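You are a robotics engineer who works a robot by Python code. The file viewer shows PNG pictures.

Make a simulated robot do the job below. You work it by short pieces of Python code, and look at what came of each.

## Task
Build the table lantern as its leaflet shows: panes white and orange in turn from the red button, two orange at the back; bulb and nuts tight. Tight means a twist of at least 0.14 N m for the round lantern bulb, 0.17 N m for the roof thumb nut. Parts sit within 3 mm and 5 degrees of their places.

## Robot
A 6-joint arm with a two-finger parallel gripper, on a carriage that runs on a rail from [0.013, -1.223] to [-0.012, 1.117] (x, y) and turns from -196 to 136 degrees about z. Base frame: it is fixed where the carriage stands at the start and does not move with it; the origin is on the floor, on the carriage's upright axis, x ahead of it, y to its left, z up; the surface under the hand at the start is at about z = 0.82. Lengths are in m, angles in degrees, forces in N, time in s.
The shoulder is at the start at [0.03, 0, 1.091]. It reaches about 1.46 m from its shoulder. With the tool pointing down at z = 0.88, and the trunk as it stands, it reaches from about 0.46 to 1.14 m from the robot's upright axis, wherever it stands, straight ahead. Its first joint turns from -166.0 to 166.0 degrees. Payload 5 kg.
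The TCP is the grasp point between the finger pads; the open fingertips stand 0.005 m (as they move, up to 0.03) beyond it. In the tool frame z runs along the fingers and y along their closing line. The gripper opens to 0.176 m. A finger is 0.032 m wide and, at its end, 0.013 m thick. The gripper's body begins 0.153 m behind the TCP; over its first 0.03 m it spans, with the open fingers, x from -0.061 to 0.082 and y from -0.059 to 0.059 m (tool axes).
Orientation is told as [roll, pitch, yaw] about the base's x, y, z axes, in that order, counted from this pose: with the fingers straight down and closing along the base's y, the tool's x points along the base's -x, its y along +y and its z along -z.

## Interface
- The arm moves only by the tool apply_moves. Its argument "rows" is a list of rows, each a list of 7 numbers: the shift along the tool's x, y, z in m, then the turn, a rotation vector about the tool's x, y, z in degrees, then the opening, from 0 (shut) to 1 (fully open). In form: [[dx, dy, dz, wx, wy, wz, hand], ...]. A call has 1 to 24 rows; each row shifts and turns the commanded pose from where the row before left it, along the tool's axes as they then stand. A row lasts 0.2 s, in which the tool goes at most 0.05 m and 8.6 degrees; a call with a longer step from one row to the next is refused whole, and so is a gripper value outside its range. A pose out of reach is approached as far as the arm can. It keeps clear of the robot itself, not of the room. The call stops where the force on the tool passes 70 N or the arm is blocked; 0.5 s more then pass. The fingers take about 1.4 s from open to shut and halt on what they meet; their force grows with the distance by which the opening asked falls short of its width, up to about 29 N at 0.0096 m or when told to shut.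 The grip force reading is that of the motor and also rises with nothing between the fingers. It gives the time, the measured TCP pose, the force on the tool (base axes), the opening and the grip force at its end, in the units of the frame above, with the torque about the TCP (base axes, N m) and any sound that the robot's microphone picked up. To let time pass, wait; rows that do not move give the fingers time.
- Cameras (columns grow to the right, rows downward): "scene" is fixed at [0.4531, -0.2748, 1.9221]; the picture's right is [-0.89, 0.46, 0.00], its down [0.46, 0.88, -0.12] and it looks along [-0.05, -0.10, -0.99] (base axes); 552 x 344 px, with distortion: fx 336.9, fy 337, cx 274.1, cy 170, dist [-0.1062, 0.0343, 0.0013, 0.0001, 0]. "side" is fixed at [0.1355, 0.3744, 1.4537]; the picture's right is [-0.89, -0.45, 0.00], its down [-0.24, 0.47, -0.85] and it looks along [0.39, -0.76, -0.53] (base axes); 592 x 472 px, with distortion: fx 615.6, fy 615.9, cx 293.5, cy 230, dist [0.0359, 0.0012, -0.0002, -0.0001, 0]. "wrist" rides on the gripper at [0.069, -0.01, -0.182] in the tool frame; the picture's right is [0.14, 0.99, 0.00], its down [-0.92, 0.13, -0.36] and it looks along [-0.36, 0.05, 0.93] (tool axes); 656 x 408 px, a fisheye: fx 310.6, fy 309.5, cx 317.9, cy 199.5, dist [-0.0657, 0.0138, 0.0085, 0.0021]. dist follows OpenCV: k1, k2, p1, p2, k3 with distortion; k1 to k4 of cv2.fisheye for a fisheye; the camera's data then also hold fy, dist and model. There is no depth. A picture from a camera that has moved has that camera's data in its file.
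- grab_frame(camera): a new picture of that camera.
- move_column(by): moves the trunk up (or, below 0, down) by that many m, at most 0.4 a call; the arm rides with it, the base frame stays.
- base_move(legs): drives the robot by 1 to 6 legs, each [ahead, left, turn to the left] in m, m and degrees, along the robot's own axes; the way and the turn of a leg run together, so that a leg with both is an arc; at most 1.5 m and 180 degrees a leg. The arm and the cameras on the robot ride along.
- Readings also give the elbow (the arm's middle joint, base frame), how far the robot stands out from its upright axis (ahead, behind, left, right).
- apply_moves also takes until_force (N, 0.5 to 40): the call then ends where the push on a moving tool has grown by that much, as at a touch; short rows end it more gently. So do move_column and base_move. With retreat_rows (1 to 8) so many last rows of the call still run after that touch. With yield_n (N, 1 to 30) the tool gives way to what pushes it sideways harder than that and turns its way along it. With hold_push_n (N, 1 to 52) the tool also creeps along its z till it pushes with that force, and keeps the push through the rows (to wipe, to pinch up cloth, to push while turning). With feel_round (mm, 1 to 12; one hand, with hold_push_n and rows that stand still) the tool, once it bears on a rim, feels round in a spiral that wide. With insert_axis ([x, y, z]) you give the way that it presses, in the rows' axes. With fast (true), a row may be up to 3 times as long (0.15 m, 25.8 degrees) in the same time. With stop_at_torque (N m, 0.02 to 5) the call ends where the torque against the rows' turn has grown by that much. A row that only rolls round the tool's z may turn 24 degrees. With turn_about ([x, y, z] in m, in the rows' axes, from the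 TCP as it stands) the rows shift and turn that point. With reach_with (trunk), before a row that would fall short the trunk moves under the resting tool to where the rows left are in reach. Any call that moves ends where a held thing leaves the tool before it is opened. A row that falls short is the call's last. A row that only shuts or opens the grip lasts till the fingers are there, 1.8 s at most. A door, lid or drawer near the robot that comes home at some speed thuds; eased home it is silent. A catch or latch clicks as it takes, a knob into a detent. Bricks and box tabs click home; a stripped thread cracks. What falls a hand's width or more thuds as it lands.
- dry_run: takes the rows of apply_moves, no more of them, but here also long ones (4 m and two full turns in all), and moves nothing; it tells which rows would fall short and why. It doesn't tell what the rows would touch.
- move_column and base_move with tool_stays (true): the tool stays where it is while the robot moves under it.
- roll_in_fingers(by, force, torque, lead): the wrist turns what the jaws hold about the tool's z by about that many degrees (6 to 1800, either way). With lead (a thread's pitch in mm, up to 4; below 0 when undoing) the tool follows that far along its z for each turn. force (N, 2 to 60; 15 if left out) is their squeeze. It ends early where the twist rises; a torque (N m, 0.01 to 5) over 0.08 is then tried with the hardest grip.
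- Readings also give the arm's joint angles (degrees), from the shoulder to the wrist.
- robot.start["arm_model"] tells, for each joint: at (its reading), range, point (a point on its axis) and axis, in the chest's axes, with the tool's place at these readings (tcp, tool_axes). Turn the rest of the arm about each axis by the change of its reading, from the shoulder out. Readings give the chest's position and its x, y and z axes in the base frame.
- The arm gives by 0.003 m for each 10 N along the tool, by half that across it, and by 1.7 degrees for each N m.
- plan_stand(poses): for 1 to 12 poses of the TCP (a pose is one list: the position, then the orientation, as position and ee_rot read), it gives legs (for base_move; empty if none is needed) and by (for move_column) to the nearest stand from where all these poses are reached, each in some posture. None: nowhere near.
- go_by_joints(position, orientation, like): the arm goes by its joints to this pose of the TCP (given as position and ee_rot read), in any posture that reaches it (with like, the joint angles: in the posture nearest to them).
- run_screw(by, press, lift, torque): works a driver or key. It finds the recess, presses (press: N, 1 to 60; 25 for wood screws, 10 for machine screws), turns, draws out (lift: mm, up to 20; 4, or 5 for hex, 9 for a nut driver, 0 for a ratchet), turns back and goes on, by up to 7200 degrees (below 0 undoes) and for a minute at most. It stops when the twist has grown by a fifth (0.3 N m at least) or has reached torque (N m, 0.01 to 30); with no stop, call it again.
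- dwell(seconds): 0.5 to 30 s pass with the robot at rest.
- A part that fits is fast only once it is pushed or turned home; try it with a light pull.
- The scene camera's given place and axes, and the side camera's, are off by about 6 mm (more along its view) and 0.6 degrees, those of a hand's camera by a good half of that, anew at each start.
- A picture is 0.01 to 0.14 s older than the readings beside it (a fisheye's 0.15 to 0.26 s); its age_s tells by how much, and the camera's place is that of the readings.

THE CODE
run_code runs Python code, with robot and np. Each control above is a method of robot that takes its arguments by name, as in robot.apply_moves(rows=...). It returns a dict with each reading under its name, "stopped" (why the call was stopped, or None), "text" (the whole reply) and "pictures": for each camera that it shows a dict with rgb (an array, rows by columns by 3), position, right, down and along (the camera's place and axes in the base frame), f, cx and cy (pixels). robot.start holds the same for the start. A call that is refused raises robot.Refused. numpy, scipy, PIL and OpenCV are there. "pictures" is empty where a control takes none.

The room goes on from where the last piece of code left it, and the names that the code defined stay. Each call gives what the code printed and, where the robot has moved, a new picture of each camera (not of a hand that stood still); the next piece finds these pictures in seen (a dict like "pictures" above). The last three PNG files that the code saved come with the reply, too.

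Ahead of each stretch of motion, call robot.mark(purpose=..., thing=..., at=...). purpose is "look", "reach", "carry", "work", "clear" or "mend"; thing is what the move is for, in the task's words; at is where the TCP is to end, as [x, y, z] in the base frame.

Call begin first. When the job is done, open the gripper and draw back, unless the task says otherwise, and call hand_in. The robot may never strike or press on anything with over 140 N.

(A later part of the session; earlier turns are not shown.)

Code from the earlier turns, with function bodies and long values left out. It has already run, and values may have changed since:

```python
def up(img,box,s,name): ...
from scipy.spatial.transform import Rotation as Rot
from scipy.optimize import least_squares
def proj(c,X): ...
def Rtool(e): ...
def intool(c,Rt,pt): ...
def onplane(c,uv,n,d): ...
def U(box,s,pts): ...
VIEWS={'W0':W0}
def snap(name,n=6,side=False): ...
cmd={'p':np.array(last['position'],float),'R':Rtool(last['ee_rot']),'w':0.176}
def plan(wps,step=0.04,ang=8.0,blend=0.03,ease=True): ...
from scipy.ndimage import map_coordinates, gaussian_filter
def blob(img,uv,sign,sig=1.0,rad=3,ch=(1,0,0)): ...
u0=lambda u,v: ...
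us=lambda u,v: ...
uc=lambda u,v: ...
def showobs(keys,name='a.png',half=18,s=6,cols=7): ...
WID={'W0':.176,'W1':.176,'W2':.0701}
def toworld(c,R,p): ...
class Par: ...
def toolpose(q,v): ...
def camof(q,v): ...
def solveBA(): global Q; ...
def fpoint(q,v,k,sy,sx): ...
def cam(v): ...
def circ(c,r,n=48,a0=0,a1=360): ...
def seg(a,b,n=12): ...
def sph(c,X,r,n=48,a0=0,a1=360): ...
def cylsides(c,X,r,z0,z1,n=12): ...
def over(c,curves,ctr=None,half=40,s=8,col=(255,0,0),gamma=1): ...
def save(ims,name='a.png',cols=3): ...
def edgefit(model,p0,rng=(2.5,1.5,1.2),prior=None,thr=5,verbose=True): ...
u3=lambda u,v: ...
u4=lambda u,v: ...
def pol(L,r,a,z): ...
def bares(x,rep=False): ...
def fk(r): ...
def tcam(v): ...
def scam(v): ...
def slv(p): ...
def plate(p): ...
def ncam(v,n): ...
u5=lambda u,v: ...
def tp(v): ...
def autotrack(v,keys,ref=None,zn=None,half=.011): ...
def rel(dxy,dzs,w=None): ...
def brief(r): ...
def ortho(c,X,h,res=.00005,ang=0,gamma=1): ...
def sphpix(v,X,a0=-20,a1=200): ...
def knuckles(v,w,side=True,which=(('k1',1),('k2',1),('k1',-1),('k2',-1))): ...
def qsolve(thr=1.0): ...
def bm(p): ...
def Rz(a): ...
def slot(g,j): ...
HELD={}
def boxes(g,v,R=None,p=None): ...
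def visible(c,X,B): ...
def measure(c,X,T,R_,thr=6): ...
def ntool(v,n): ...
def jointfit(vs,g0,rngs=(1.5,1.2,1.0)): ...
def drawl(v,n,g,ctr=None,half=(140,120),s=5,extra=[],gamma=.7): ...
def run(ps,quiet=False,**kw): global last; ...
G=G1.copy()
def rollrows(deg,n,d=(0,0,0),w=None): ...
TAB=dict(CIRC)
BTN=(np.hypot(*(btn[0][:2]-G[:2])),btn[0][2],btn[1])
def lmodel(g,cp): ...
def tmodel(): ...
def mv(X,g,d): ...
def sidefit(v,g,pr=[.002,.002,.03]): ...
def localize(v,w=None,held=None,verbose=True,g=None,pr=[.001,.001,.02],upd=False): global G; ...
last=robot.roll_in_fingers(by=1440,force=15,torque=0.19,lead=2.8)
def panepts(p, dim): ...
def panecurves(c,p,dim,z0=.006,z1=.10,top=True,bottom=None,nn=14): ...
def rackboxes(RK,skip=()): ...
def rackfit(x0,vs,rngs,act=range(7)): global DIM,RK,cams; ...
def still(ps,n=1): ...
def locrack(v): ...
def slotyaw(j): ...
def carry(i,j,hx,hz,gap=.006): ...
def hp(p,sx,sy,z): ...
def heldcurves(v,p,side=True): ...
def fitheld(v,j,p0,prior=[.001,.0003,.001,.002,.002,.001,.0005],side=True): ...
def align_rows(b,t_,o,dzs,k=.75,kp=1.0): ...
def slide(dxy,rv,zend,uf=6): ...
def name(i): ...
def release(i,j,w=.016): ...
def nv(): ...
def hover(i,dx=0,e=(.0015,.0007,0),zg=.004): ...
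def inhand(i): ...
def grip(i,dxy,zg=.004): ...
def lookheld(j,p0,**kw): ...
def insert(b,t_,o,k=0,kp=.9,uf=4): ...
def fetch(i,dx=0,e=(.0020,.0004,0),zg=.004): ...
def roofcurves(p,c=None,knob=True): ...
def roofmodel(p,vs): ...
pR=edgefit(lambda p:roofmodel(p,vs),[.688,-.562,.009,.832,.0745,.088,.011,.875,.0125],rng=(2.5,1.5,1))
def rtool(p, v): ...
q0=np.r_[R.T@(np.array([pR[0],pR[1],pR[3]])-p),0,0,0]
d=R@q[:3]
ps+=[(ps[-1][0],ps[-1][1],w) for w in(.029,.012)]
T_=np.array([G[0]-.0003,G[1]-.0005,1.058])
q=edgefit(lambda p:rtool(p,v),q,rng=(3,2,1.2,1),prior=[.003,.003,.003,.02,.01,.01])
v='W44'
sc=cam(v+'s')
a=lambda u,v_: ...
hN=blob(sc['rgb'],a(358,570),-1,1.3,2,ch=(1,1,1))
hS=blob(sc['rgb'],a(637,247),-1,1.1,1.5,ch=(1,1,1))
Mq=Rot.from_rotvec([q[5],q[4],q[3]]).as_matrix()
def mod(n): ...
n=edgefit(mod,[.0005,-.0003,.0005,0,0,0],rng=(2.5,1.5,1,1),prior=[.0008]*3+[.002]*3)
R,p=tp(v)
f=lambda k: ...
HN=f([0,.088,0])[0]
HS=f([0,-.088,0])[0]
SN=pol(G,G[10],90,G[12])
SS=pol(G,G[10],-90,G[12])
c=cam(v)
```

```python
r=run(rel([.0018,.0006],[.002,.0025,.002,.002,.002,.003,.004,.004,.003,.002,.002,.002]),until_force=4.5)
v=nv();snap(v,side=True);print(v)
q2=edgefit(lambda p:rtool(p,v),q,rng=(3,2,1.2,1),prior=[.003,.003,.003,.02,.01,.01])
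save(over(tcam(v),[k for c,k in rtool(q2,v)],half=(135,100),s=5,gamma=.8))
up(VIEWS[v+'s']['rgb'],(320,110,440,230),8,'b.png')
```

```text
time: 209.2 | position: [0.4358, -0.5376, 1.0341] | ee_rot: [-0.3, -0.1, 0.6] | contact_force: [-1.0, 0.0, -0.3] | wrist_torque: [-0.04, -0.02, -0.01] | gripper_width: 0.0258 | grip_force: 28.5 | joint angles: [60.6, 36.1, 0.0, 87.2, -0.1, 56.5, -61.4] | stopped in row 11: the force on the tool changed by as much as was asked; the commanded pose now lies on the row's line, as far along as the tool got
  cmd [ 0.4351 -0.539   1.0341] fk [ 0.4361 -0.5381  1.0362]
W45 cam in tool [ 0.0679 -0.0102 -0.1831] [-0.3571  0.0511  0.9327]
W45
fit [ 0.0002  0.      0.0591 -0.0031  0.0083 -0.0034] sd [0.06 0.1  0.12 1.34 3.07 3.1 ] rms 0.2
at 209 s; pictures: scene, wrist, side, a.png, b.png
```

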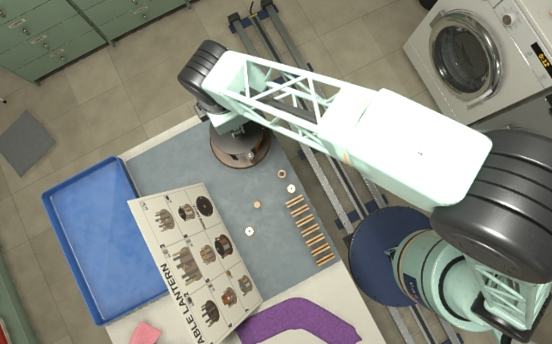

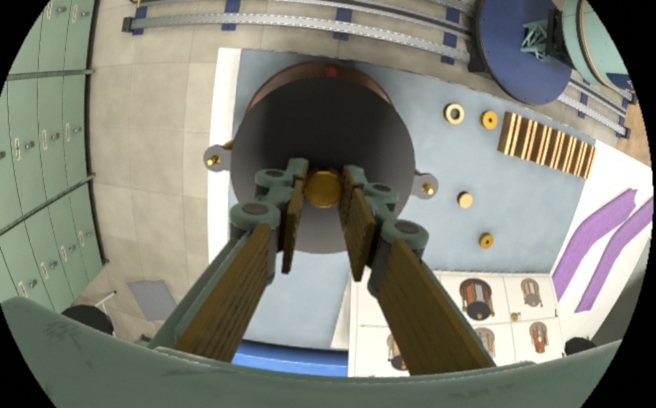

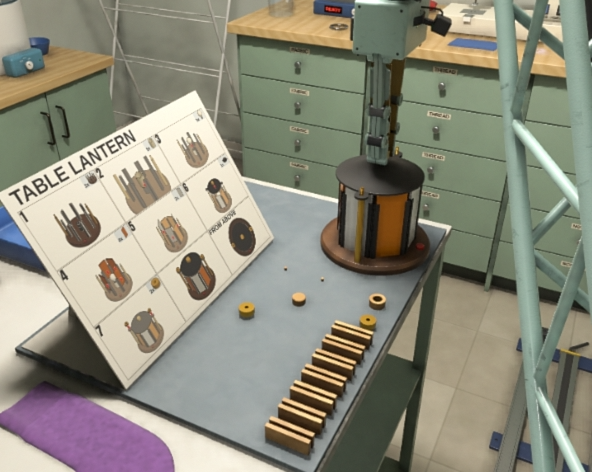

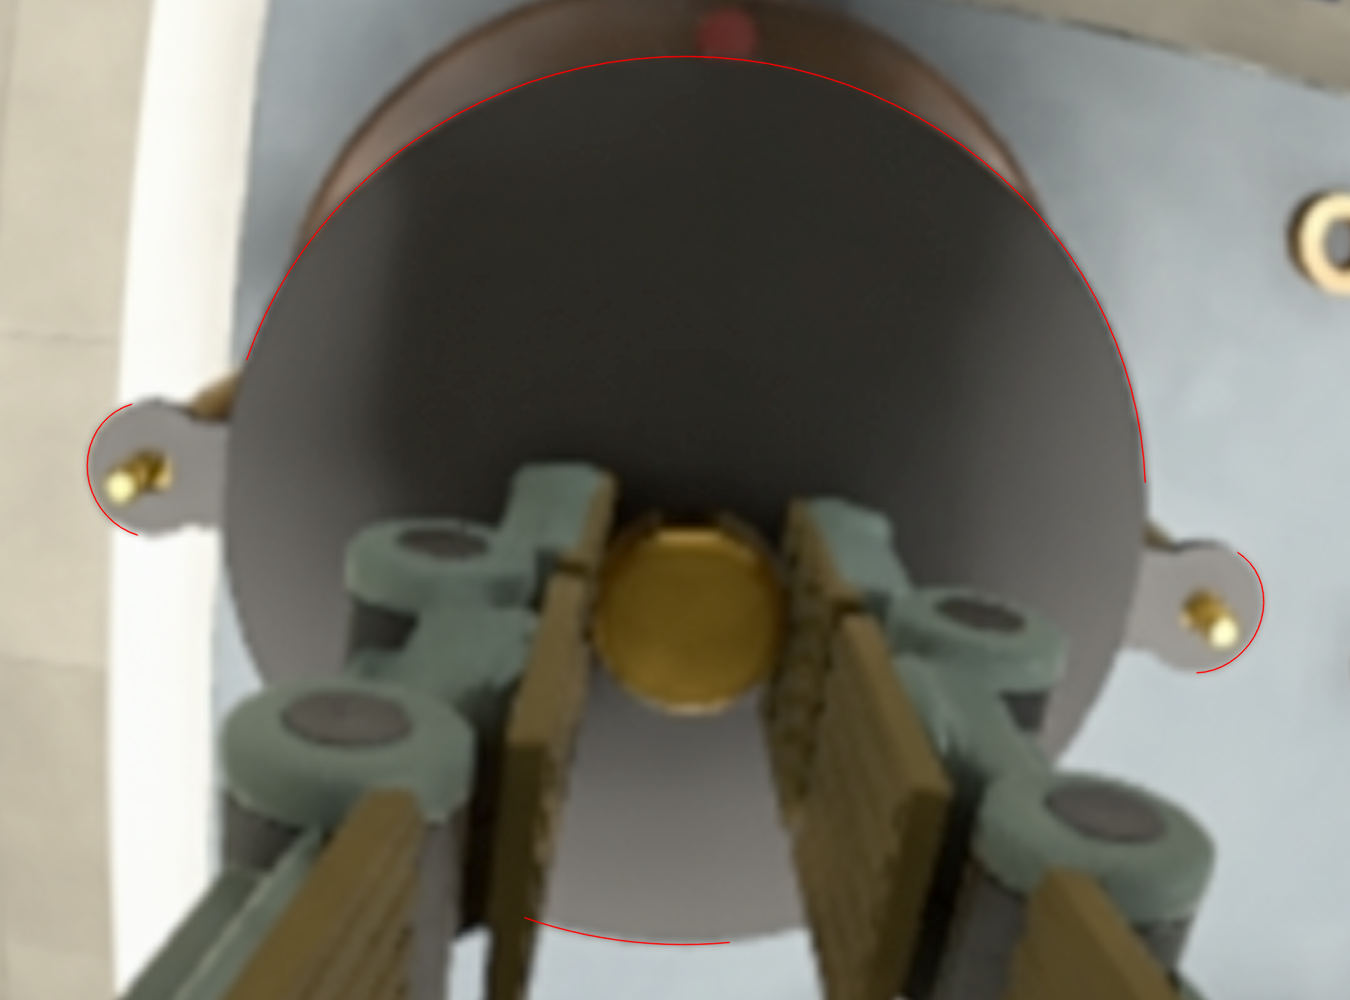

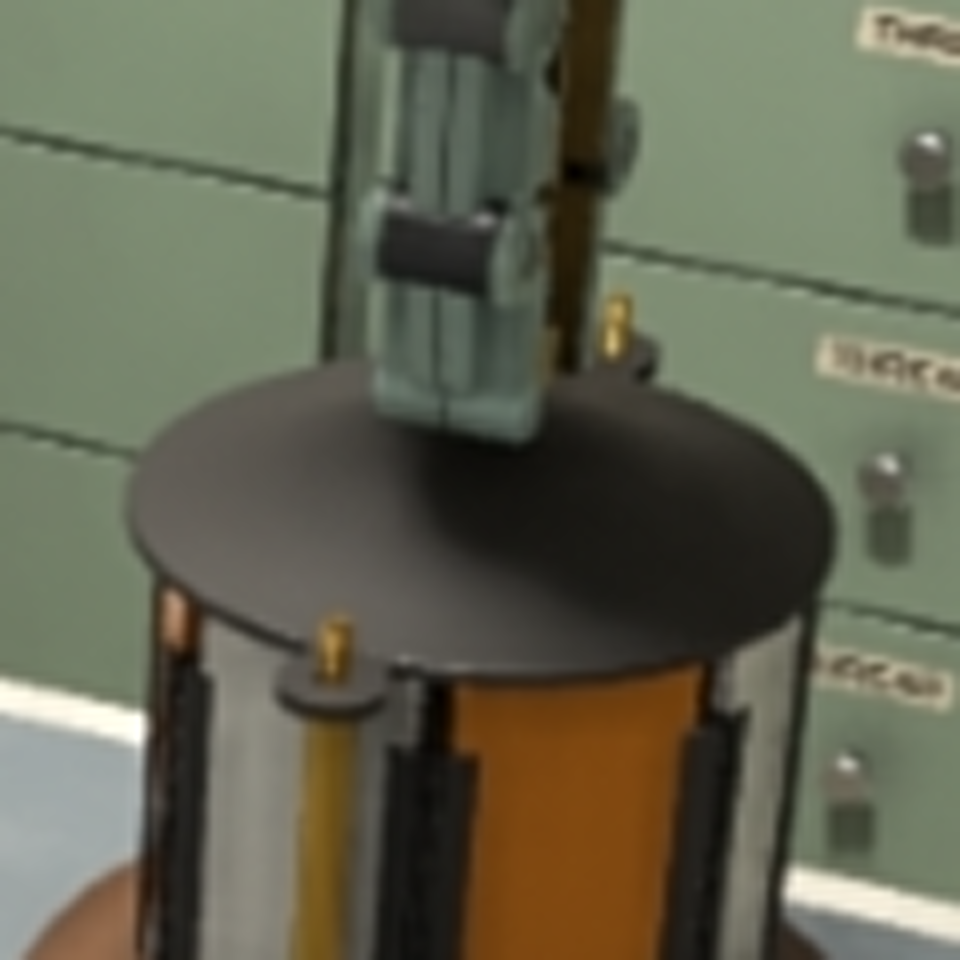

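```python
ims=[]
for v in('W7','W14','W6','W19','W2s','W3'):
    if v=='W3':v='W27'
    c=cam(v);ims.append(over(c,[circ([*pR[:2],z],r) for z,r in((.857,.012),(.8755,.012))],half=22,s=10,gamma=.7))
save(ims,'a.png')
ims=[]
for k,v in(('nutA','W9'),('nutA','W8'),('nutA','W9s'),('nutB','W45s'),('nutA','W16'),('nutB','W3')):
    c=cam(v);o_,r_=TAB[k];ims.append(over(c,[circ(o_,r_),circ([*o_[:2],.829],r_)],half=22,s=10,gamma=.7))
save(ims,'b.png')
ims=[]
for k,v in(('nutA','W3'),('nutA','W2'),('nutA','W9'),('nutB','W3'),('nutB','W38'),('nutB','W35')):
    t=ortho(cam(v),TAB[k][0],.018,res=.00008);ims.append(t)
    g_=t.astype(float);f_=g_[...,0]-g_[...,2];n0=t.shape[0]//2;th=np.radians(np.arange(0,360,2));rr=np.arange(125,185,.5)
    I=map_coordinates(gaussian_filter(f_,2),[n0-np.outer(np.sin(th),rr),n0+np.outer(np.cos(th),rr)],order=1);d=np.maximum(-np.gradient(I,axis=1),0)**3;re=(d*rr).sum(1)/d.sum(1)*.08
    F=lambda m:(re*np.exp(1j*m*th)).mean()*2;print(k,v,re.mean(),[(m,round(abs(F(m)),3),round(np.degrees(np.angle(F(m)))/m,1)) for m in(10,12,14,16)])
save(ims,'c.png')
```

```text
nutA W3 12.55649323653535 [(10, np.float64(0.009), np.float64(2.9)), (12, np.float64(0.107), np.float64(0.6)), (14, np.float64(0.018), np.float64(-9.5)), (16, np.float64(0.01), np.float64(-1.6))]
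nutA W2 12.506728542819197 [(10, np.float64(0.008), np.float64(1.8)), (12, np.float64(0.071), np.float64(0.7)), (14, np.float64(0.007), np.float64(12.2)), (16, np.float64(0.002), np.float64(1.9))]
nutA W9 12.449584988605801 [(10, np.float64(0.105), np.float64(13.7)), (12, np.float64(0.073), np.float64(0.1)), (14, np.float64(0.05), np.float64(-11.4)), (16, np.float64(0.043), np.float64(3.8))]
nutB W3 12.364566312539576 [(10, np.float64(0.014), np.float64(-4.7)), (12, np.float64(0.076), np.float64(-10.7)), (14, np.float64(0.027), np.float64(-5.6)), (16, np.float64(0.01), np.float64(-1.6))]
code66:15: RuntimeWarning: invalid value encountered in divide
  I=map_coordinates(gaussian_filter(f_,2),[n0-np.outer(np.sin(th),rr),n0+np.outer(np.cos(th),rr)],order=1);d=np.maximum(-np.gradient(I,axis=1),0)**3;re=(d*rr).sum(1)/d.sum(1)*.08
nutB W38 nan [(10, np.float64(nan), np.float64(nan)), (12, np.float64(nan), np.float64(nan)), (14, np.float64(nan), np.float64(nan)), (16, np.float64(nan), np.float64(nan))]
nutB W35 nan [(10, np.float64(nan), np.float64(nan)), (12, np.float64(nan), np.float64(nan)), (14, np.float64(nan), np.float64(nan)), (16, np.float64(nan), np.float64(nan))]
at 209 s; pictures: a.png, b.png, c.png
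```

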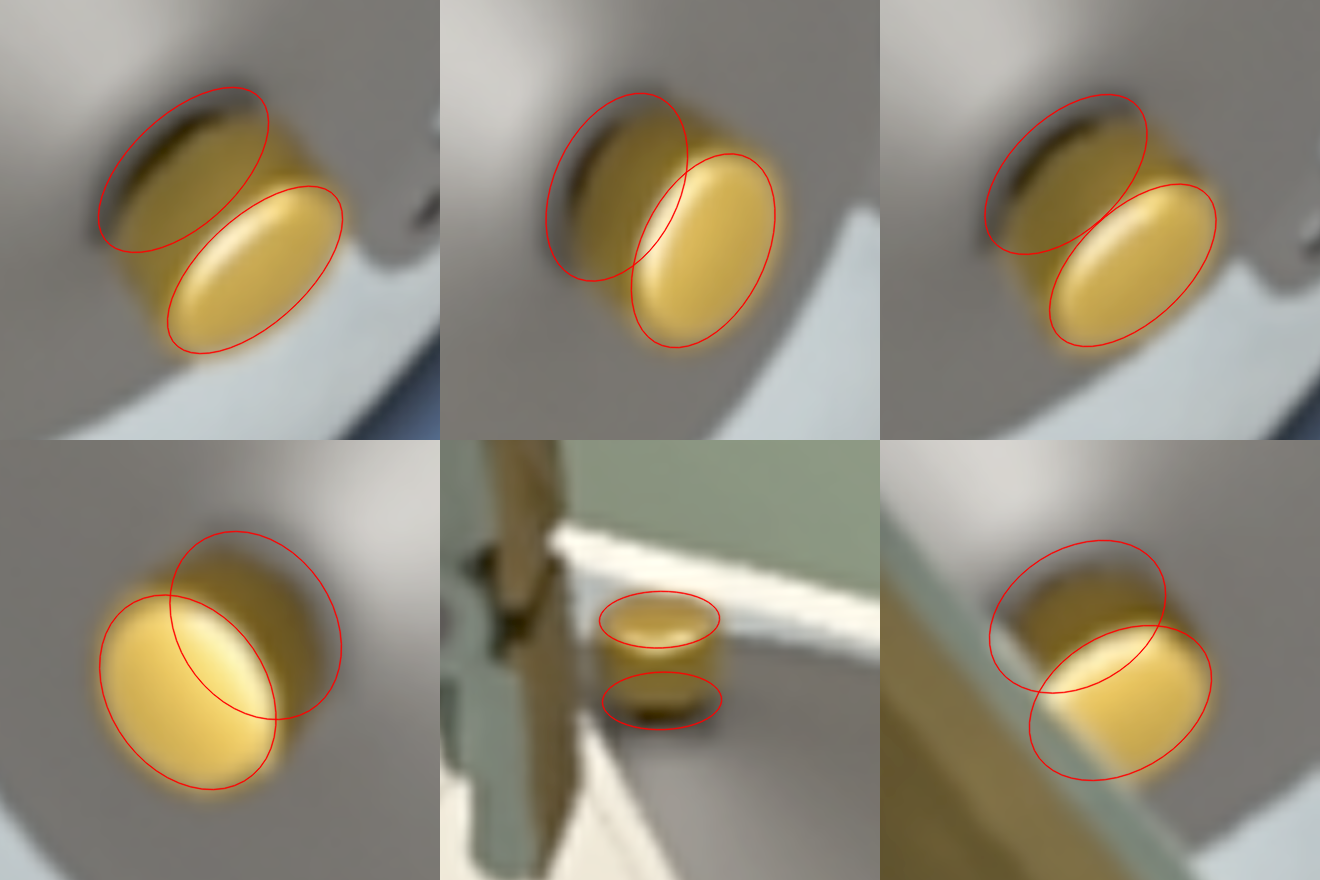

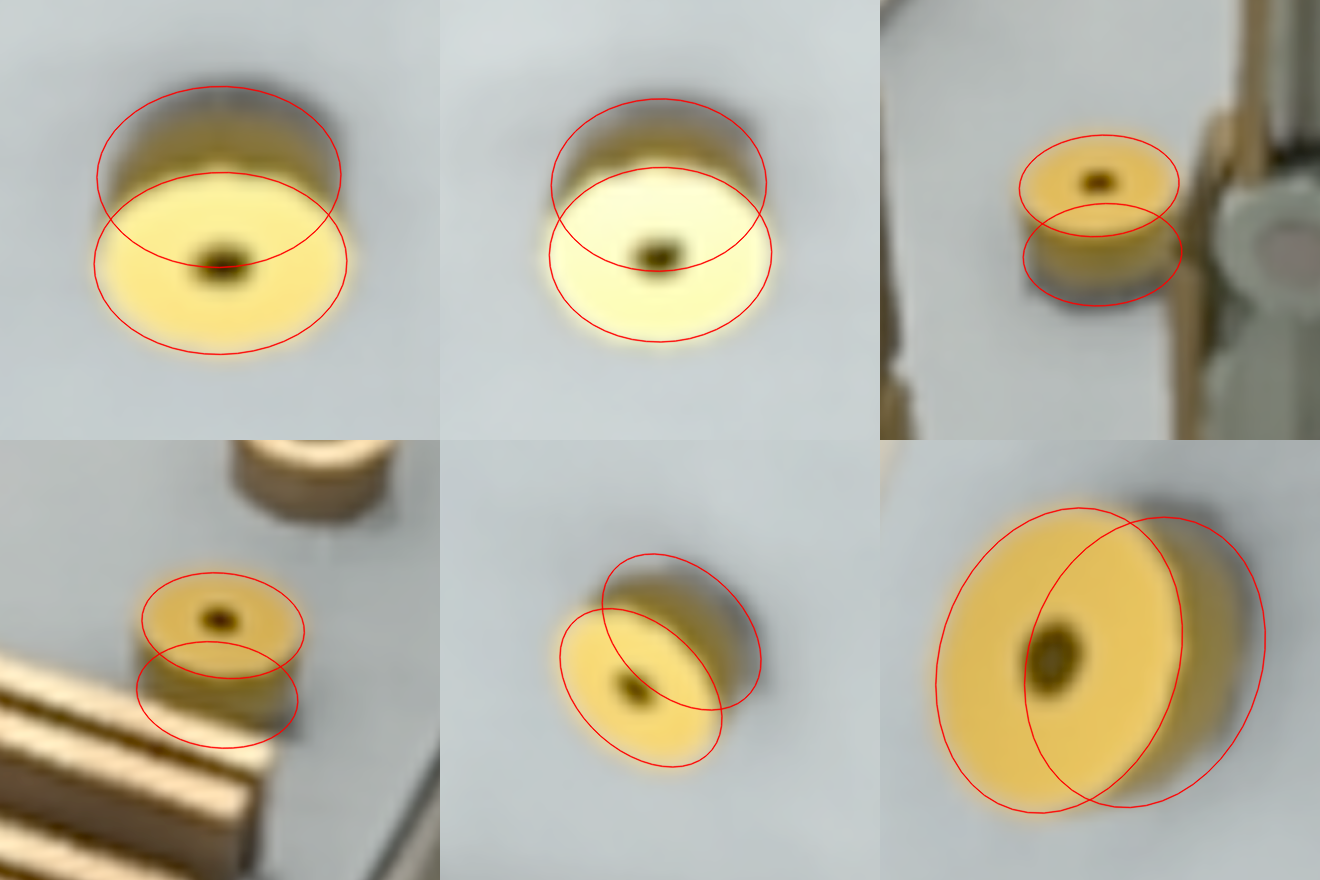

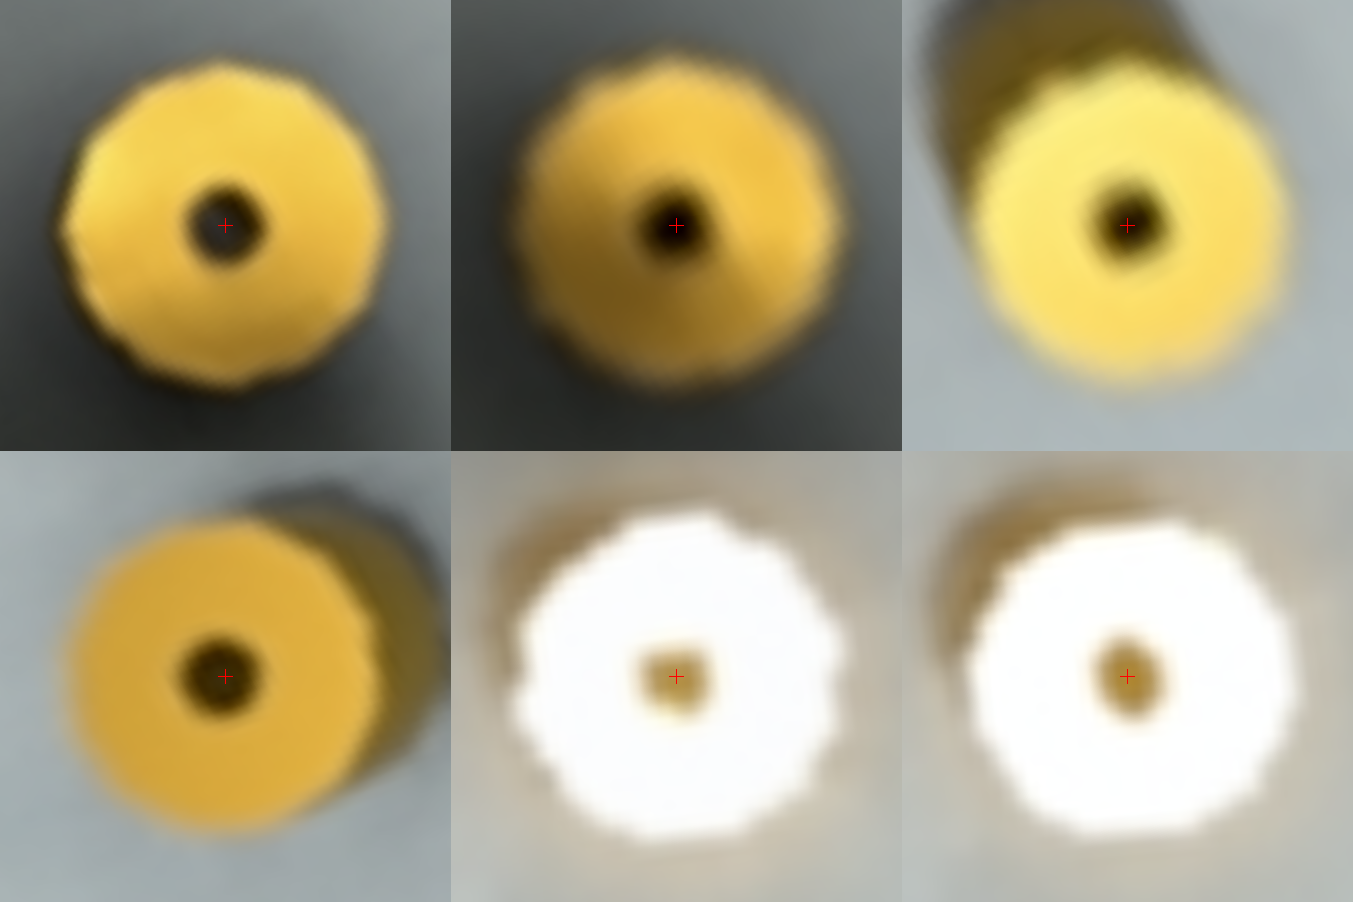

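```python
for v in('W5','W6','W7','W14','W19','W29','W36','W37'):
    c=cam(v);g_=gaussian_filter(c['rgb'].astype(float).mean(2),.5);out=[];zs=np.arange(.845,.875,.001)
    az=np.arctan2(c['position'][1]-pR[1],c['position'][0]-pR[0]);th=az+np.radians(np.arange(-110,111,4));rr=np.arange(.026,.07,.002)
    for za in zs:
        TH,RR=np.meshgrid(th,rr,indexing='ij');X=np.c_[pR[0]+(RR*np.cos(TH)).ravel(),pR[1]+(RR*np.sin(TH)).ravel(),(za+(.8315-za)*RR/.076).ravel()];uv=proj(c,X)
        I=map_coordinates(g_,[uv[:,1],uv[:,0]],order=1).reshape(TH.shape);out.append(I.std(1).mean())
    print(v,round(zs[np.argmin(out)],4),round(min(out),2))
robot.mark(purpose='clear',thing='lantern roof',at=[float(x) for x in cmd['p']])
run([(cmd['p'],cmd['R'],.038)])
NA=TAB['nutA'][0];p=cmd['p'];t=NA-[.0008,.0006,0]
robot.mark(purpose='reach',thing='roof thumb nut',at=[float(NA[0]),float(NA[1]),.866])
run(still(plan([([p[0],p[1],1.085],4,None),([t[0]-.005,t[1]-.03,1.06],60,.038),([t[0],t[1],.97],75.7,None),([t[0],t[1],.885],75.7,None)],blend=.03)))
v=nv();snap(v,side=True);print(v);WID[v]=last['gripper_width'];Q['n'+v]=np.array([0,-.0005,.0005,0,0,0])
up(VIEWS[v]['rgb'],(270,130,380,240),8,'a.png');up(VIEWS[v+'s']['rgb'],(200,240,300,335),8,'b.png')
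```

```text
W5 0.863 3.46
W6 0.863 3.8
W7 0.863 4.06
W14 0.862 1.56
W19 0.857 1.52
W29 0.86 1.46
W36 0.861 1.58
W37 0.863 1.69
time: 209.8 | position: [0.4365, -0.5395, 1.035] | ee_rot: [-0.3, -0.1, 0.6] | contact_force: [0.2, 0.3, -0.4] | mean force: [0.17, -0.04, 0.04] | wrist_torque: [-0.02, -0.02, -0.02] | gripper_width: 0.0378 | grip_force: 0.0 | joint angles: [60.6, 36.2, 0.0, 87.1, -0.1, 56.6, -61.3]
  cmd [ 0.4351 -0.539   1.0341] fk [ 0.4361 -0.5384  1.0355]
time: 213.1 | position: [0.5423, -0.2579, 0.8868] | ee_rot: [-0.2, 0.1, 75.4] | contact_force: [0.7, 0.4, -0.6] | wrist_torque: [0.02, 0.04, 0.0] | gripper_width: 0.0378 | grip_force: 0.0 | joint angles: [41.1, 34.4, 0.0, 114.8, 0.0, 30.6, -116.7]
  cmd [ 0.5399 -0.2598  0.885 ] fk [ 0.5424 -0.2584  0.8879]
W46 cam in tool [ 0.0676 -0.0119 -0.1835] [-0.3585  0.0492  0.9323]
W46
at 213 s; pictures: scene, wrist, side, a.png, b.png
```

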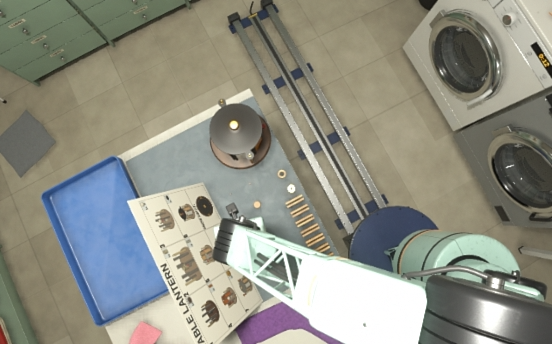

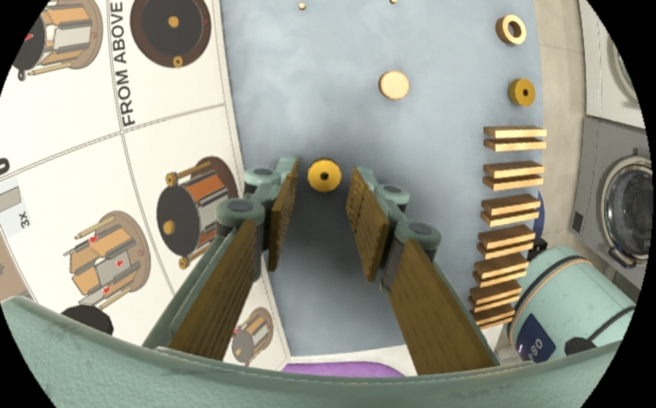

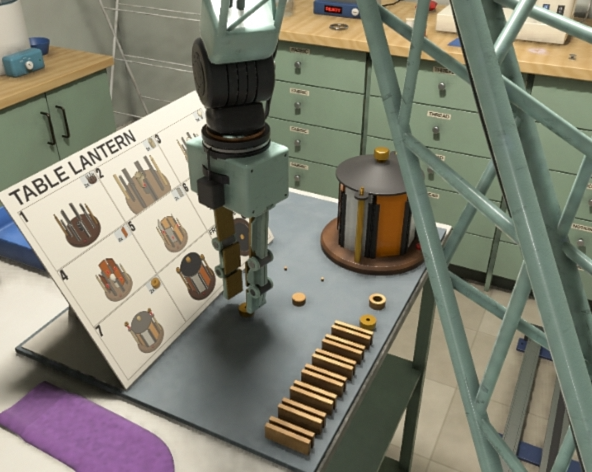

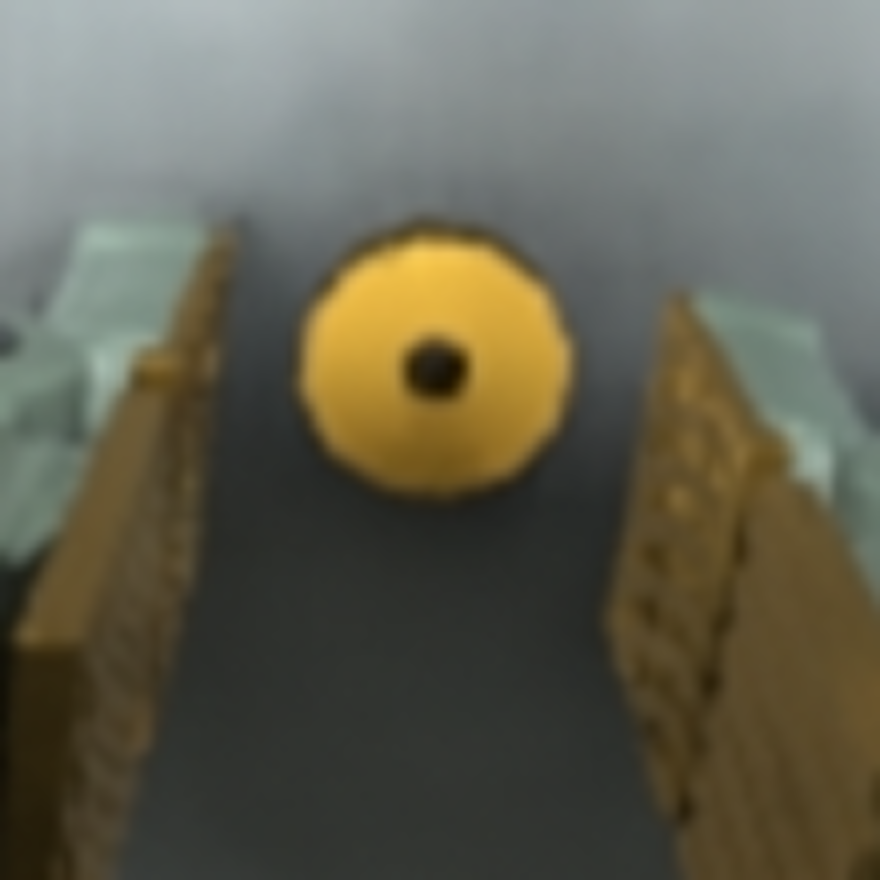

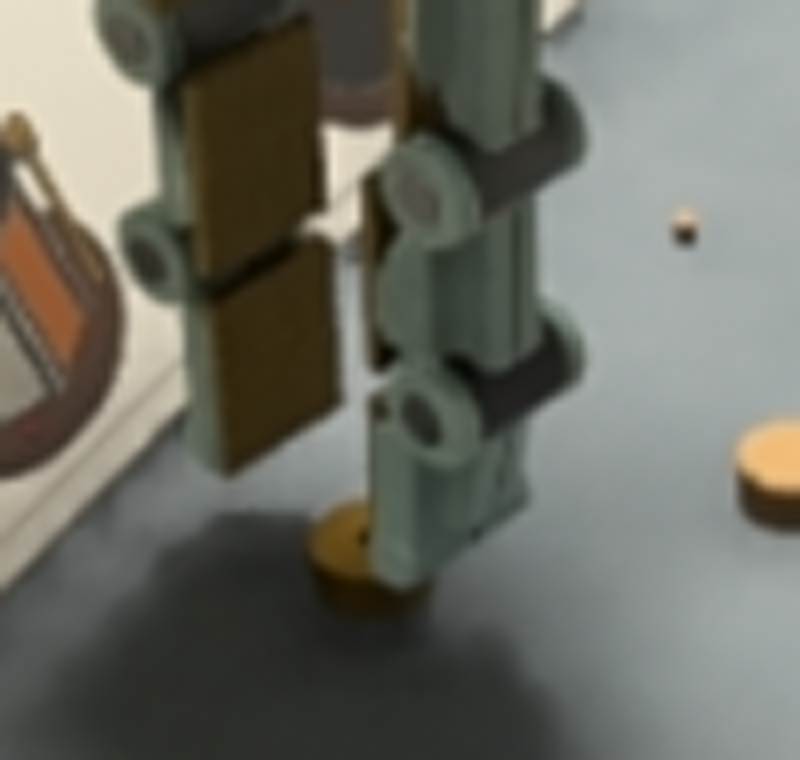

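```python
def loctab(v,keys):
    n=edgefit(lambda n:[(ncam(v,n),circ(*TAB[k],40)) for k in keys],[0,-.0005,.0005,0,0,0],rng=(3,2,1.2,1),prior=[.0008]*3+[.002]*3,verbose=False);Q['n'+v]=n;R,p=tp(v);print('seen-cmd',np.round((p-cmd['p'])*1000,1));return R,p
R,p=loctab('W46',['nutA','disc','nutB','ring']);print('nut top in tool',R.T@(NA-p))
c=scam('W46');print('pad end (side)',onplane(c,U((200,240),8,[(228,476),(343,403)]),[0,1,0],-.0189))
c=tcam('W46');print('pad end (wrist)',onplane(c,U((270,130),8,[(238,232),(675,292)]),[1,0,0],.0154),onplane(c,U((270,130),8,[(603,618)]),[1,0,0],-.0154))
pn=edgefit(lambda p_:[(c,circ(p_[:3],.01255,60))],R.T@(NA-p))
```

```text
W46 [ 0.5413 -0.258   0.8872] [-0.44  0.06 75.39]
seen-cmd [1.4 1.8 2.2]
nut top in tool [0.0013 0.0007 0.0443]
pad end (side) [[-0.018  -0.0189  0.0278]
 [ 0.013  -0.0189  0.0279]]
pad end (wrist) [[ 0.0154 -0.0189  0.0305]
 [ 0.0154  0.0197  0.0305]] [[-0.0154  0.0183  0.0288]]
fit [0.001  0.0008 0.0453] sd [0.2  0.06 0.65] rms 0.19
at 213 s; pictures: none, as the robot has not moved
```

```python
d=R@[.0012,.0008,0]
run(still(plan([(cmd['p']+[.85*d[0],.85*d[1],-.0210],None,.034)],step=.01)))
v=nv();snap(v);WID[v]=last['gripper_width'];R,p=loctab(v,['nutA','disc','nutB','ring']);hn=R.T@(NA-p);print('nut top in tool',hn)
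if .0212<hn[2]<.0243 and abs(hn[0])<.001 and abs(hn[1])<.002:
    run([(cmd['p'],cmd['R'],.027),(cmd['p'],cmd['R'],.016)])
    v=nv();snap(v,side=True);WID[v]=last['gripper_width'];R,p=loctab(v,['disc','nutB','ring']);c=tcam(v)
    pn=edgefit(lambda p_:[(c,circ(p_[:3],.01255,25,a,a+120)) for a in(-60,120)]+[(c,circ(p_[:3],.0034,20))],[hn[0],0,(R.T@(NA-p))[2]],prior=[.002,.002,.0004])
    up(VIEWS[v]['rgb'],(270,130,380,240),8,'a.png');up(VIEWS[v+'s']['rgb'],(200,240,300,335),8,'b.png')
```

```text
time: 214.5 | position: [0.5408, -0.2594, 0.8649] | ee_rot: [-0.2, 0.1, 75.4] | contact_force: [0.8, -0.4, 0.9] | wrist_torque: [0.0, 0.04, -0.01] | gripper_width: 0.0348 | grip_force: 0.1 | joint angles: [41.3, 36.1, 0.0, 115.2, 0.0, 28.4, -116.9]
  cmd [ 0.539  -0.2606  0.864 ] fk [ 0.5418 -0.2612  0.8658]
W47 cam in tool [ 0.0683 -0.0109 -0.1829] [-0.3581  0.0499  0.9323]
W47 [ 0.5409 -0.2605  0.8655] [-0.33  0.06 75.4 ]
seen-cmd [1.9 0.1 1.5]
nut top in tool [-0.0012  0.0006  0.0226]
at 214 s; pictures: scene, wrist, side
```

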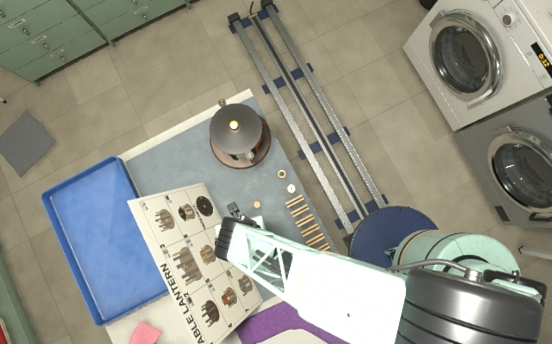

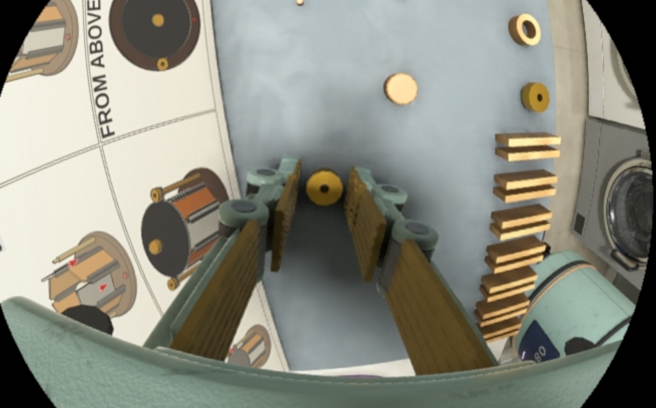

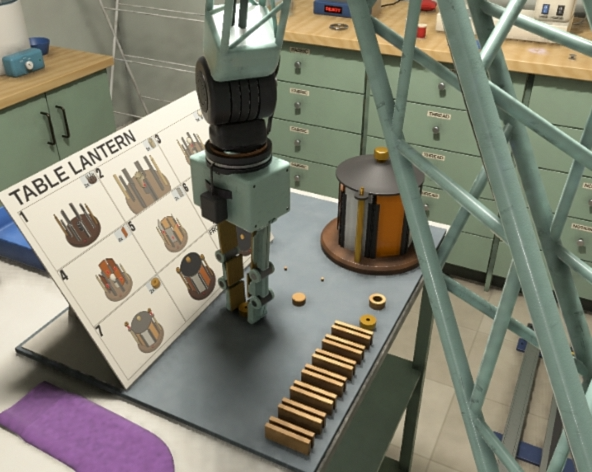

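```python
p1=cmd['p']+R@[-.0006,0,0]
run([(p1,cmd['R'],.028),(p1,cmd['R'],.015)])
def nutfit(v,z,x=0):
    c=tcam(v);return edgefit(lambda p_:[(c,circ(p_[:3],.01255,25,a,a+120)) for a in(-60,120)]+[(c,circ(p_[:3],.0034,20))],[x,0,z],prior=[.002,.002,.0004])
v=nv();snap(v,side=True);WID[v]=last['gripper_width'];R,p=loctab(v,['disc','nutB','ring']);print(R.T@(NA-p))
pn=nutfit(v,(R.T@(NA-p))[2],-.0006)
assert .021<last['gripper_width']<.027
YN=75.7;t=SN-Rtool([0,0,YN])@[pn[0],pn[1],0]-[.0010,.0005,0];zt=SN[2]+.0144+pn[2]+.005;p=cmd['p']
robot.mark(purpose='carry',thing='roof thumb nut',at=[float(SN[0]),float(SN[1]),1.02])
run(still(plan([([p[0],p[1],.93],None,None),([t[0]+.03,t[1]+.06,1.06],None,None),([t[0],t[1],1.065],YN,None),([t[0],t[1],zt],YN,None)],blend=.03,step=.035)))
v=nv();snap(v,side=True);print(v);WID[v]=last['gripper_width'];pn2=nutfit(v,pn[2],pn[0])
up(VIEWS[v]['rgb'],(250,100,400,250),6,'a.png');up(VIEWS[v+'s']['rgb'],(325,135,405,215),10,'b.png')
```

```text
time: 215.4 | position: [0.542, -0.2598, 0.8644] | ee_rot: [-0.2, 0.1, 75.4] | contact_force: [0.6, 0.3, -0.1] | wrist_torque: [-0.01, 0.03, -0.04] | gripper_width: 0.0233 | grip_force: 21.9 | joint angles: [41.2, 36.2, 0.0, 115.1, 0.0, 28.5, -116.9]
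  cmd [ 0.5391 -0.26    0.864 ] fk [ 0.5427 -0.2604  0.8651]
W48 cam in tool [ 0.0675 -0.0113 -0.1834] [-0.3592  0.0493  0.932 ]
W48 [ 0.5414 -0.2602  0.865 ] [-0.44  0.07 75.44]
seen-cmd [ 2.3 -0.2  1. ]
[-0.0008  0.0011  0.0221]
fit [ 0.0002 -0.      0.0224] sd [0.14 0.07 0.4 ] rms 0.32
time: 218.4 | position: [0.4324, -0.4483, 1.0317] | ee_rot: [-0.2, 0.2, 75.4] | contact_force: [-0.5, 0.8, -1.0] | wrist_torque: [0.0, -0.03, -0.01] | gripper_width: 0.0233 | grip_force: 22.1 | joint angles: [57.6, 30.4, 0.0, 99.1, 0.0, 50.2, -133.2]
  cmd [ 0.4316 -0.4513  1.0322] fk [ 0.433  -0.4502  1.0315]
W49 cam in tool [ 0.0691 -0.0111 -0.1814] [-0.3596  0.0504  0.9318]
W49
fit [-0.0002  0.0003  0.0244] sd [0.28 0.08 0.78] rms 0.44
at 218 s; pictures: scene, wrist, side, a.png, b.png
```

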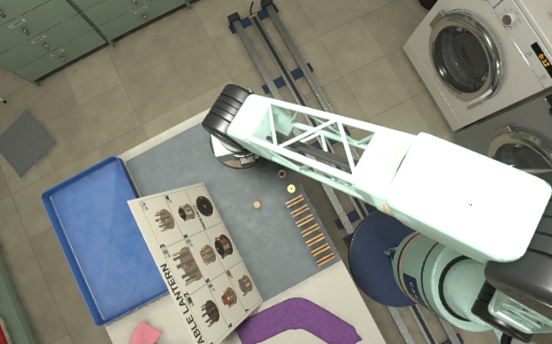

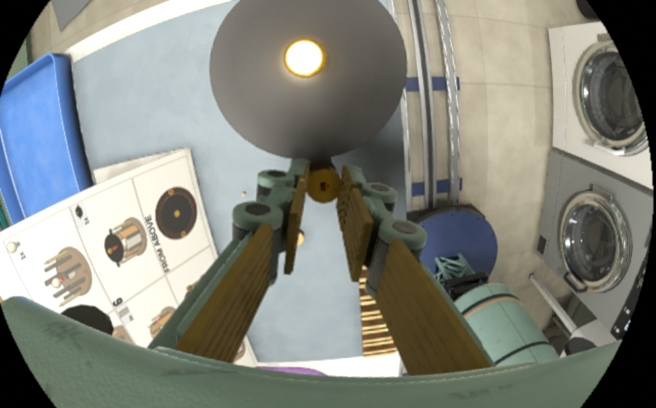

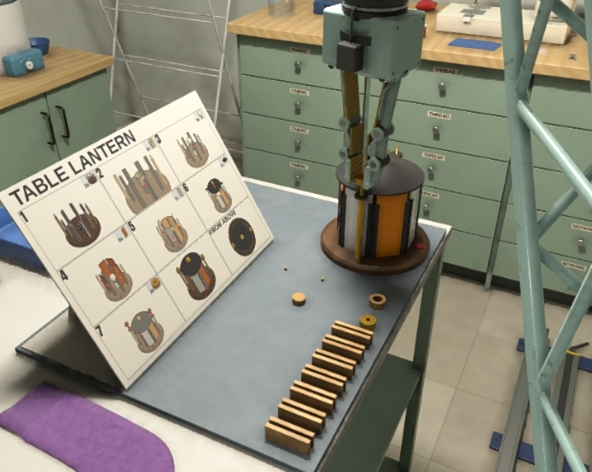

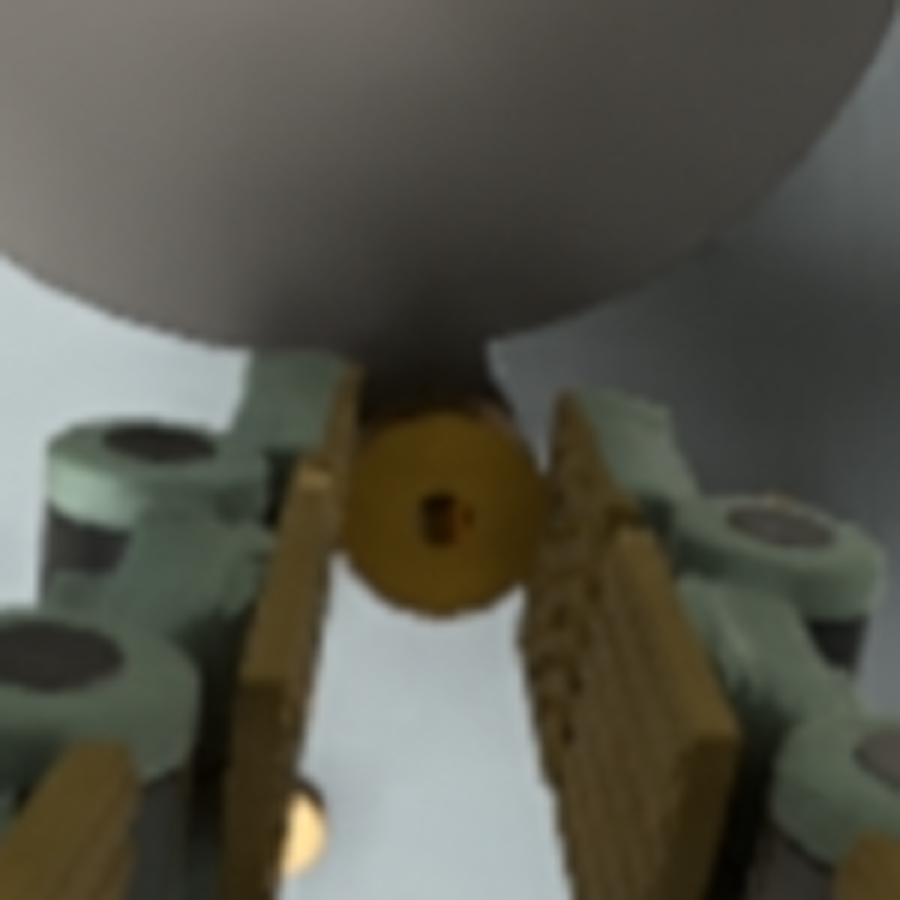

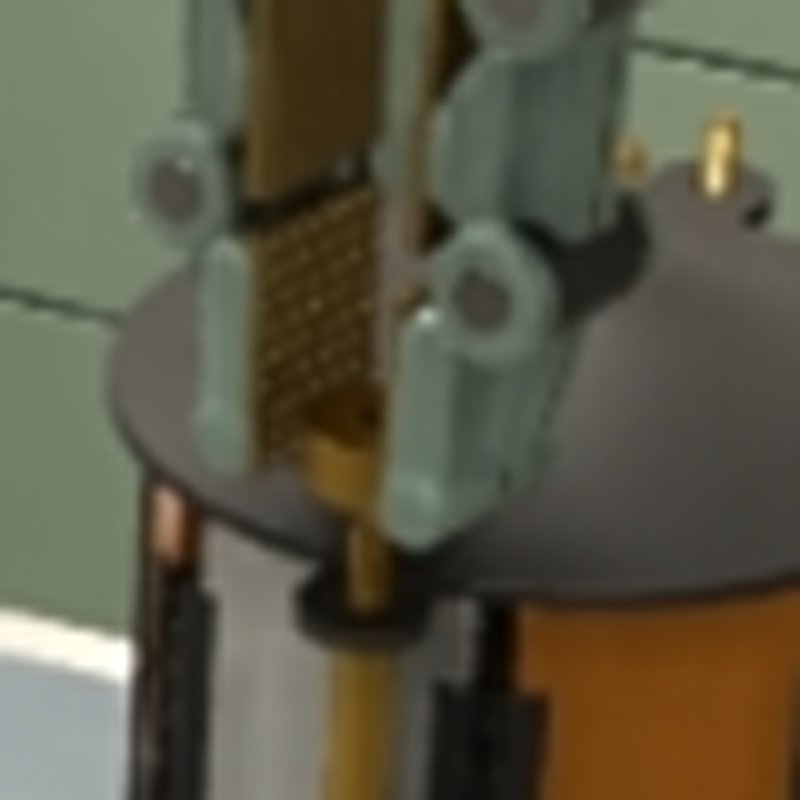

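```python
c=tcam('W45');tl=blob(c['rgb'],(210,162),1,1.6,4,ch=(0,.5,1));tr=blob(c['rgb'],(430,191),1,1.6,4,ch=(0,.5,1))
M2=Rot.from_rotvec([q2[5],q2[4],q2[3]]).as_matrix();cr=intool(c,M2,q2[:3])
for z in(-.012,-.014,-.016):
    X=onplane(cr,[tl,tr],[0,0,1],z);print(z,X.mean(0),np.linalg.norm(X[0]-X[1]),X[:,0])
def rimside(vs,p0):
    return edgefit(lambda p:[(cam(v),circ([p[0],p[1],p[2]],pR[4],24,a,b)) for v in vs for a,b in((-30,70),(110,160))]+[(cam(v),circ([p[0]+SN[0]-G[0],p[1]+pR[5],p[2]],pR[6],16,0,200)) for v in vs],p0,prior=[.001,.0005,.002])
rs=rimside(['W46s','W48s'],[G[0],G[1],.975]);rimside(['W45s'],[G[0],G[1],.975])
RC=np.array([G[0]+.0003,G[1],.9757])
def arcs(c,X,B):return visible(c,X,B)
def locroof(v,draw=True):
    WID.setdefault(v,last['gripper_width']);n0=np.array([-.0003,-.0007,.0005,0,0,0]);n=n0.copy();t=np.radians(np.arange(0,360,3));t=t[abs(np.cos(t))>.17]
    X0=RC+pR[4]*np.c_[np.cos(t),np.sin(t),0*t];T0=np.c_[-np.sin(t),np.cos(t),0*t];Xt,Tt=tmodel();HELD[v]=[([0,0,.03],[.014,.014,.008])]
    for R_ in(4,2.5,1.5,1,1):
        c=ncam(v,n);B=boxes(G,v,*ntool(v,n))[-7:];ok=visible(c,X0,B);okt=visible(c,Xt,B+[(np.array([G[0],G[1],.91]),np.eye(3),np.array([.08,.1,.07]))])
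        X=np.vstack([X0[ok],Xt[okt]]);e,nn,ww=measure(c,X,np.vstack([T0[ok],Tt[okt]]),R_);PT=[]
        for k in('crumb1','crumb2'):
            if visible(c,Q[k]+np.array([[.004,0,0],[-.004,0,0],[0,.004,0],[0,-.004,0]]),B+[(np.array([G[0],G[1],.91]),np.eye(3),np.array([.08,.1,.07]))]).all():PT.append((Q[k],blob(c['rgb'],proj(c,Q[k])[0],1,1.3,2.5)))
        s=least_squares(lambda n:np.r_[(ww*((proj(ncam(v,n),X)-e)*nn).sum(1)/.6)[ww>0],np.ravel([(proj(ncam(v,n),a)[0]-b)/.3 for a,b in PT]),(n-n0)/np.r_[[.0008]*3,[.002]*3]],n,x_scale=.001,loss='soft_l1');n=s.x
    Q['n'+v]=n;R,p=tp(v);print('  seen-cmd',np.round((p-cmd['p'])*1000,1),'rms',round(.6*np.sqrt(np.mean(s.fun**2)),2),ok.sum(),okt.sum(),len(PT));return R,p
del TAB['nutA']
R,p=locroof('W49');nb=R@[pn[0],pn[1],pn[2]+.0144]+p;print('nut bottom - stud',(nb-SN)*1000)
def drawnut(v,S_,ztop):
    R,p=toolpose(Q,v);W=lambda k:k@R.T+p;w=WID[v];sx=np.sign(scam(v)['position'][0])
    kn=[W(np.c_[np.full(30,sx*.0168),sy*(w/2+.0177)+.0047*np.cos(np.linspace(0,6.3,30)),-.0165+.0047*np.sin(np.linspace(0,6.3,30))]) for sy in(1,-1)]
    cu=[W(circ([0,0,ztop],.0125)),circ(S_,.0022),circ([S_[0],S_[1],.9765],.0115),circ(RC,pR[4],120)]
    save([over(cam(v),cu,ctr=(324,175),half=40,s=9,gamma=.55),over(cam(v+'s'),cu+kn,ctr=proj(cam(v+'s'),S_+[0,0,.025])[0],half=36,s=10,gamma=.55)])
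drawnut('W49',SN,pn[2])
```

```text
-0.012 [ 0.0002 -0.0007 -0.012 ] 0.1786104867983443 [0.0003 0.0001]
-0.014 [ 0.0008 -0.0008 -0.014 ] 0.17702781891327482 [0.0009 0.0007]
-0.016 [ 0.0014 -0.0009 -0.016 ] 0.1754451510282054 [0.0015 0.0014]
fit [ 0.4355 -0.5401  0.9761] sd [0.52 1.3  0.76] rms 0.44
fit [ 0.4351 -0.5387  0.975 ] sd [0.33 0.66 0.44] rms 0.68
W49 [ 0.4318 -0.4506  1.0309] [-0.19  0.2  75.39]
  seen-cmd [ 0.2  0.7 -1.3] rms 0.25 78 0 0
nut bottom - stud [-0.691   0.0575  3.6675]
at 218 s; pictures: a.png
```

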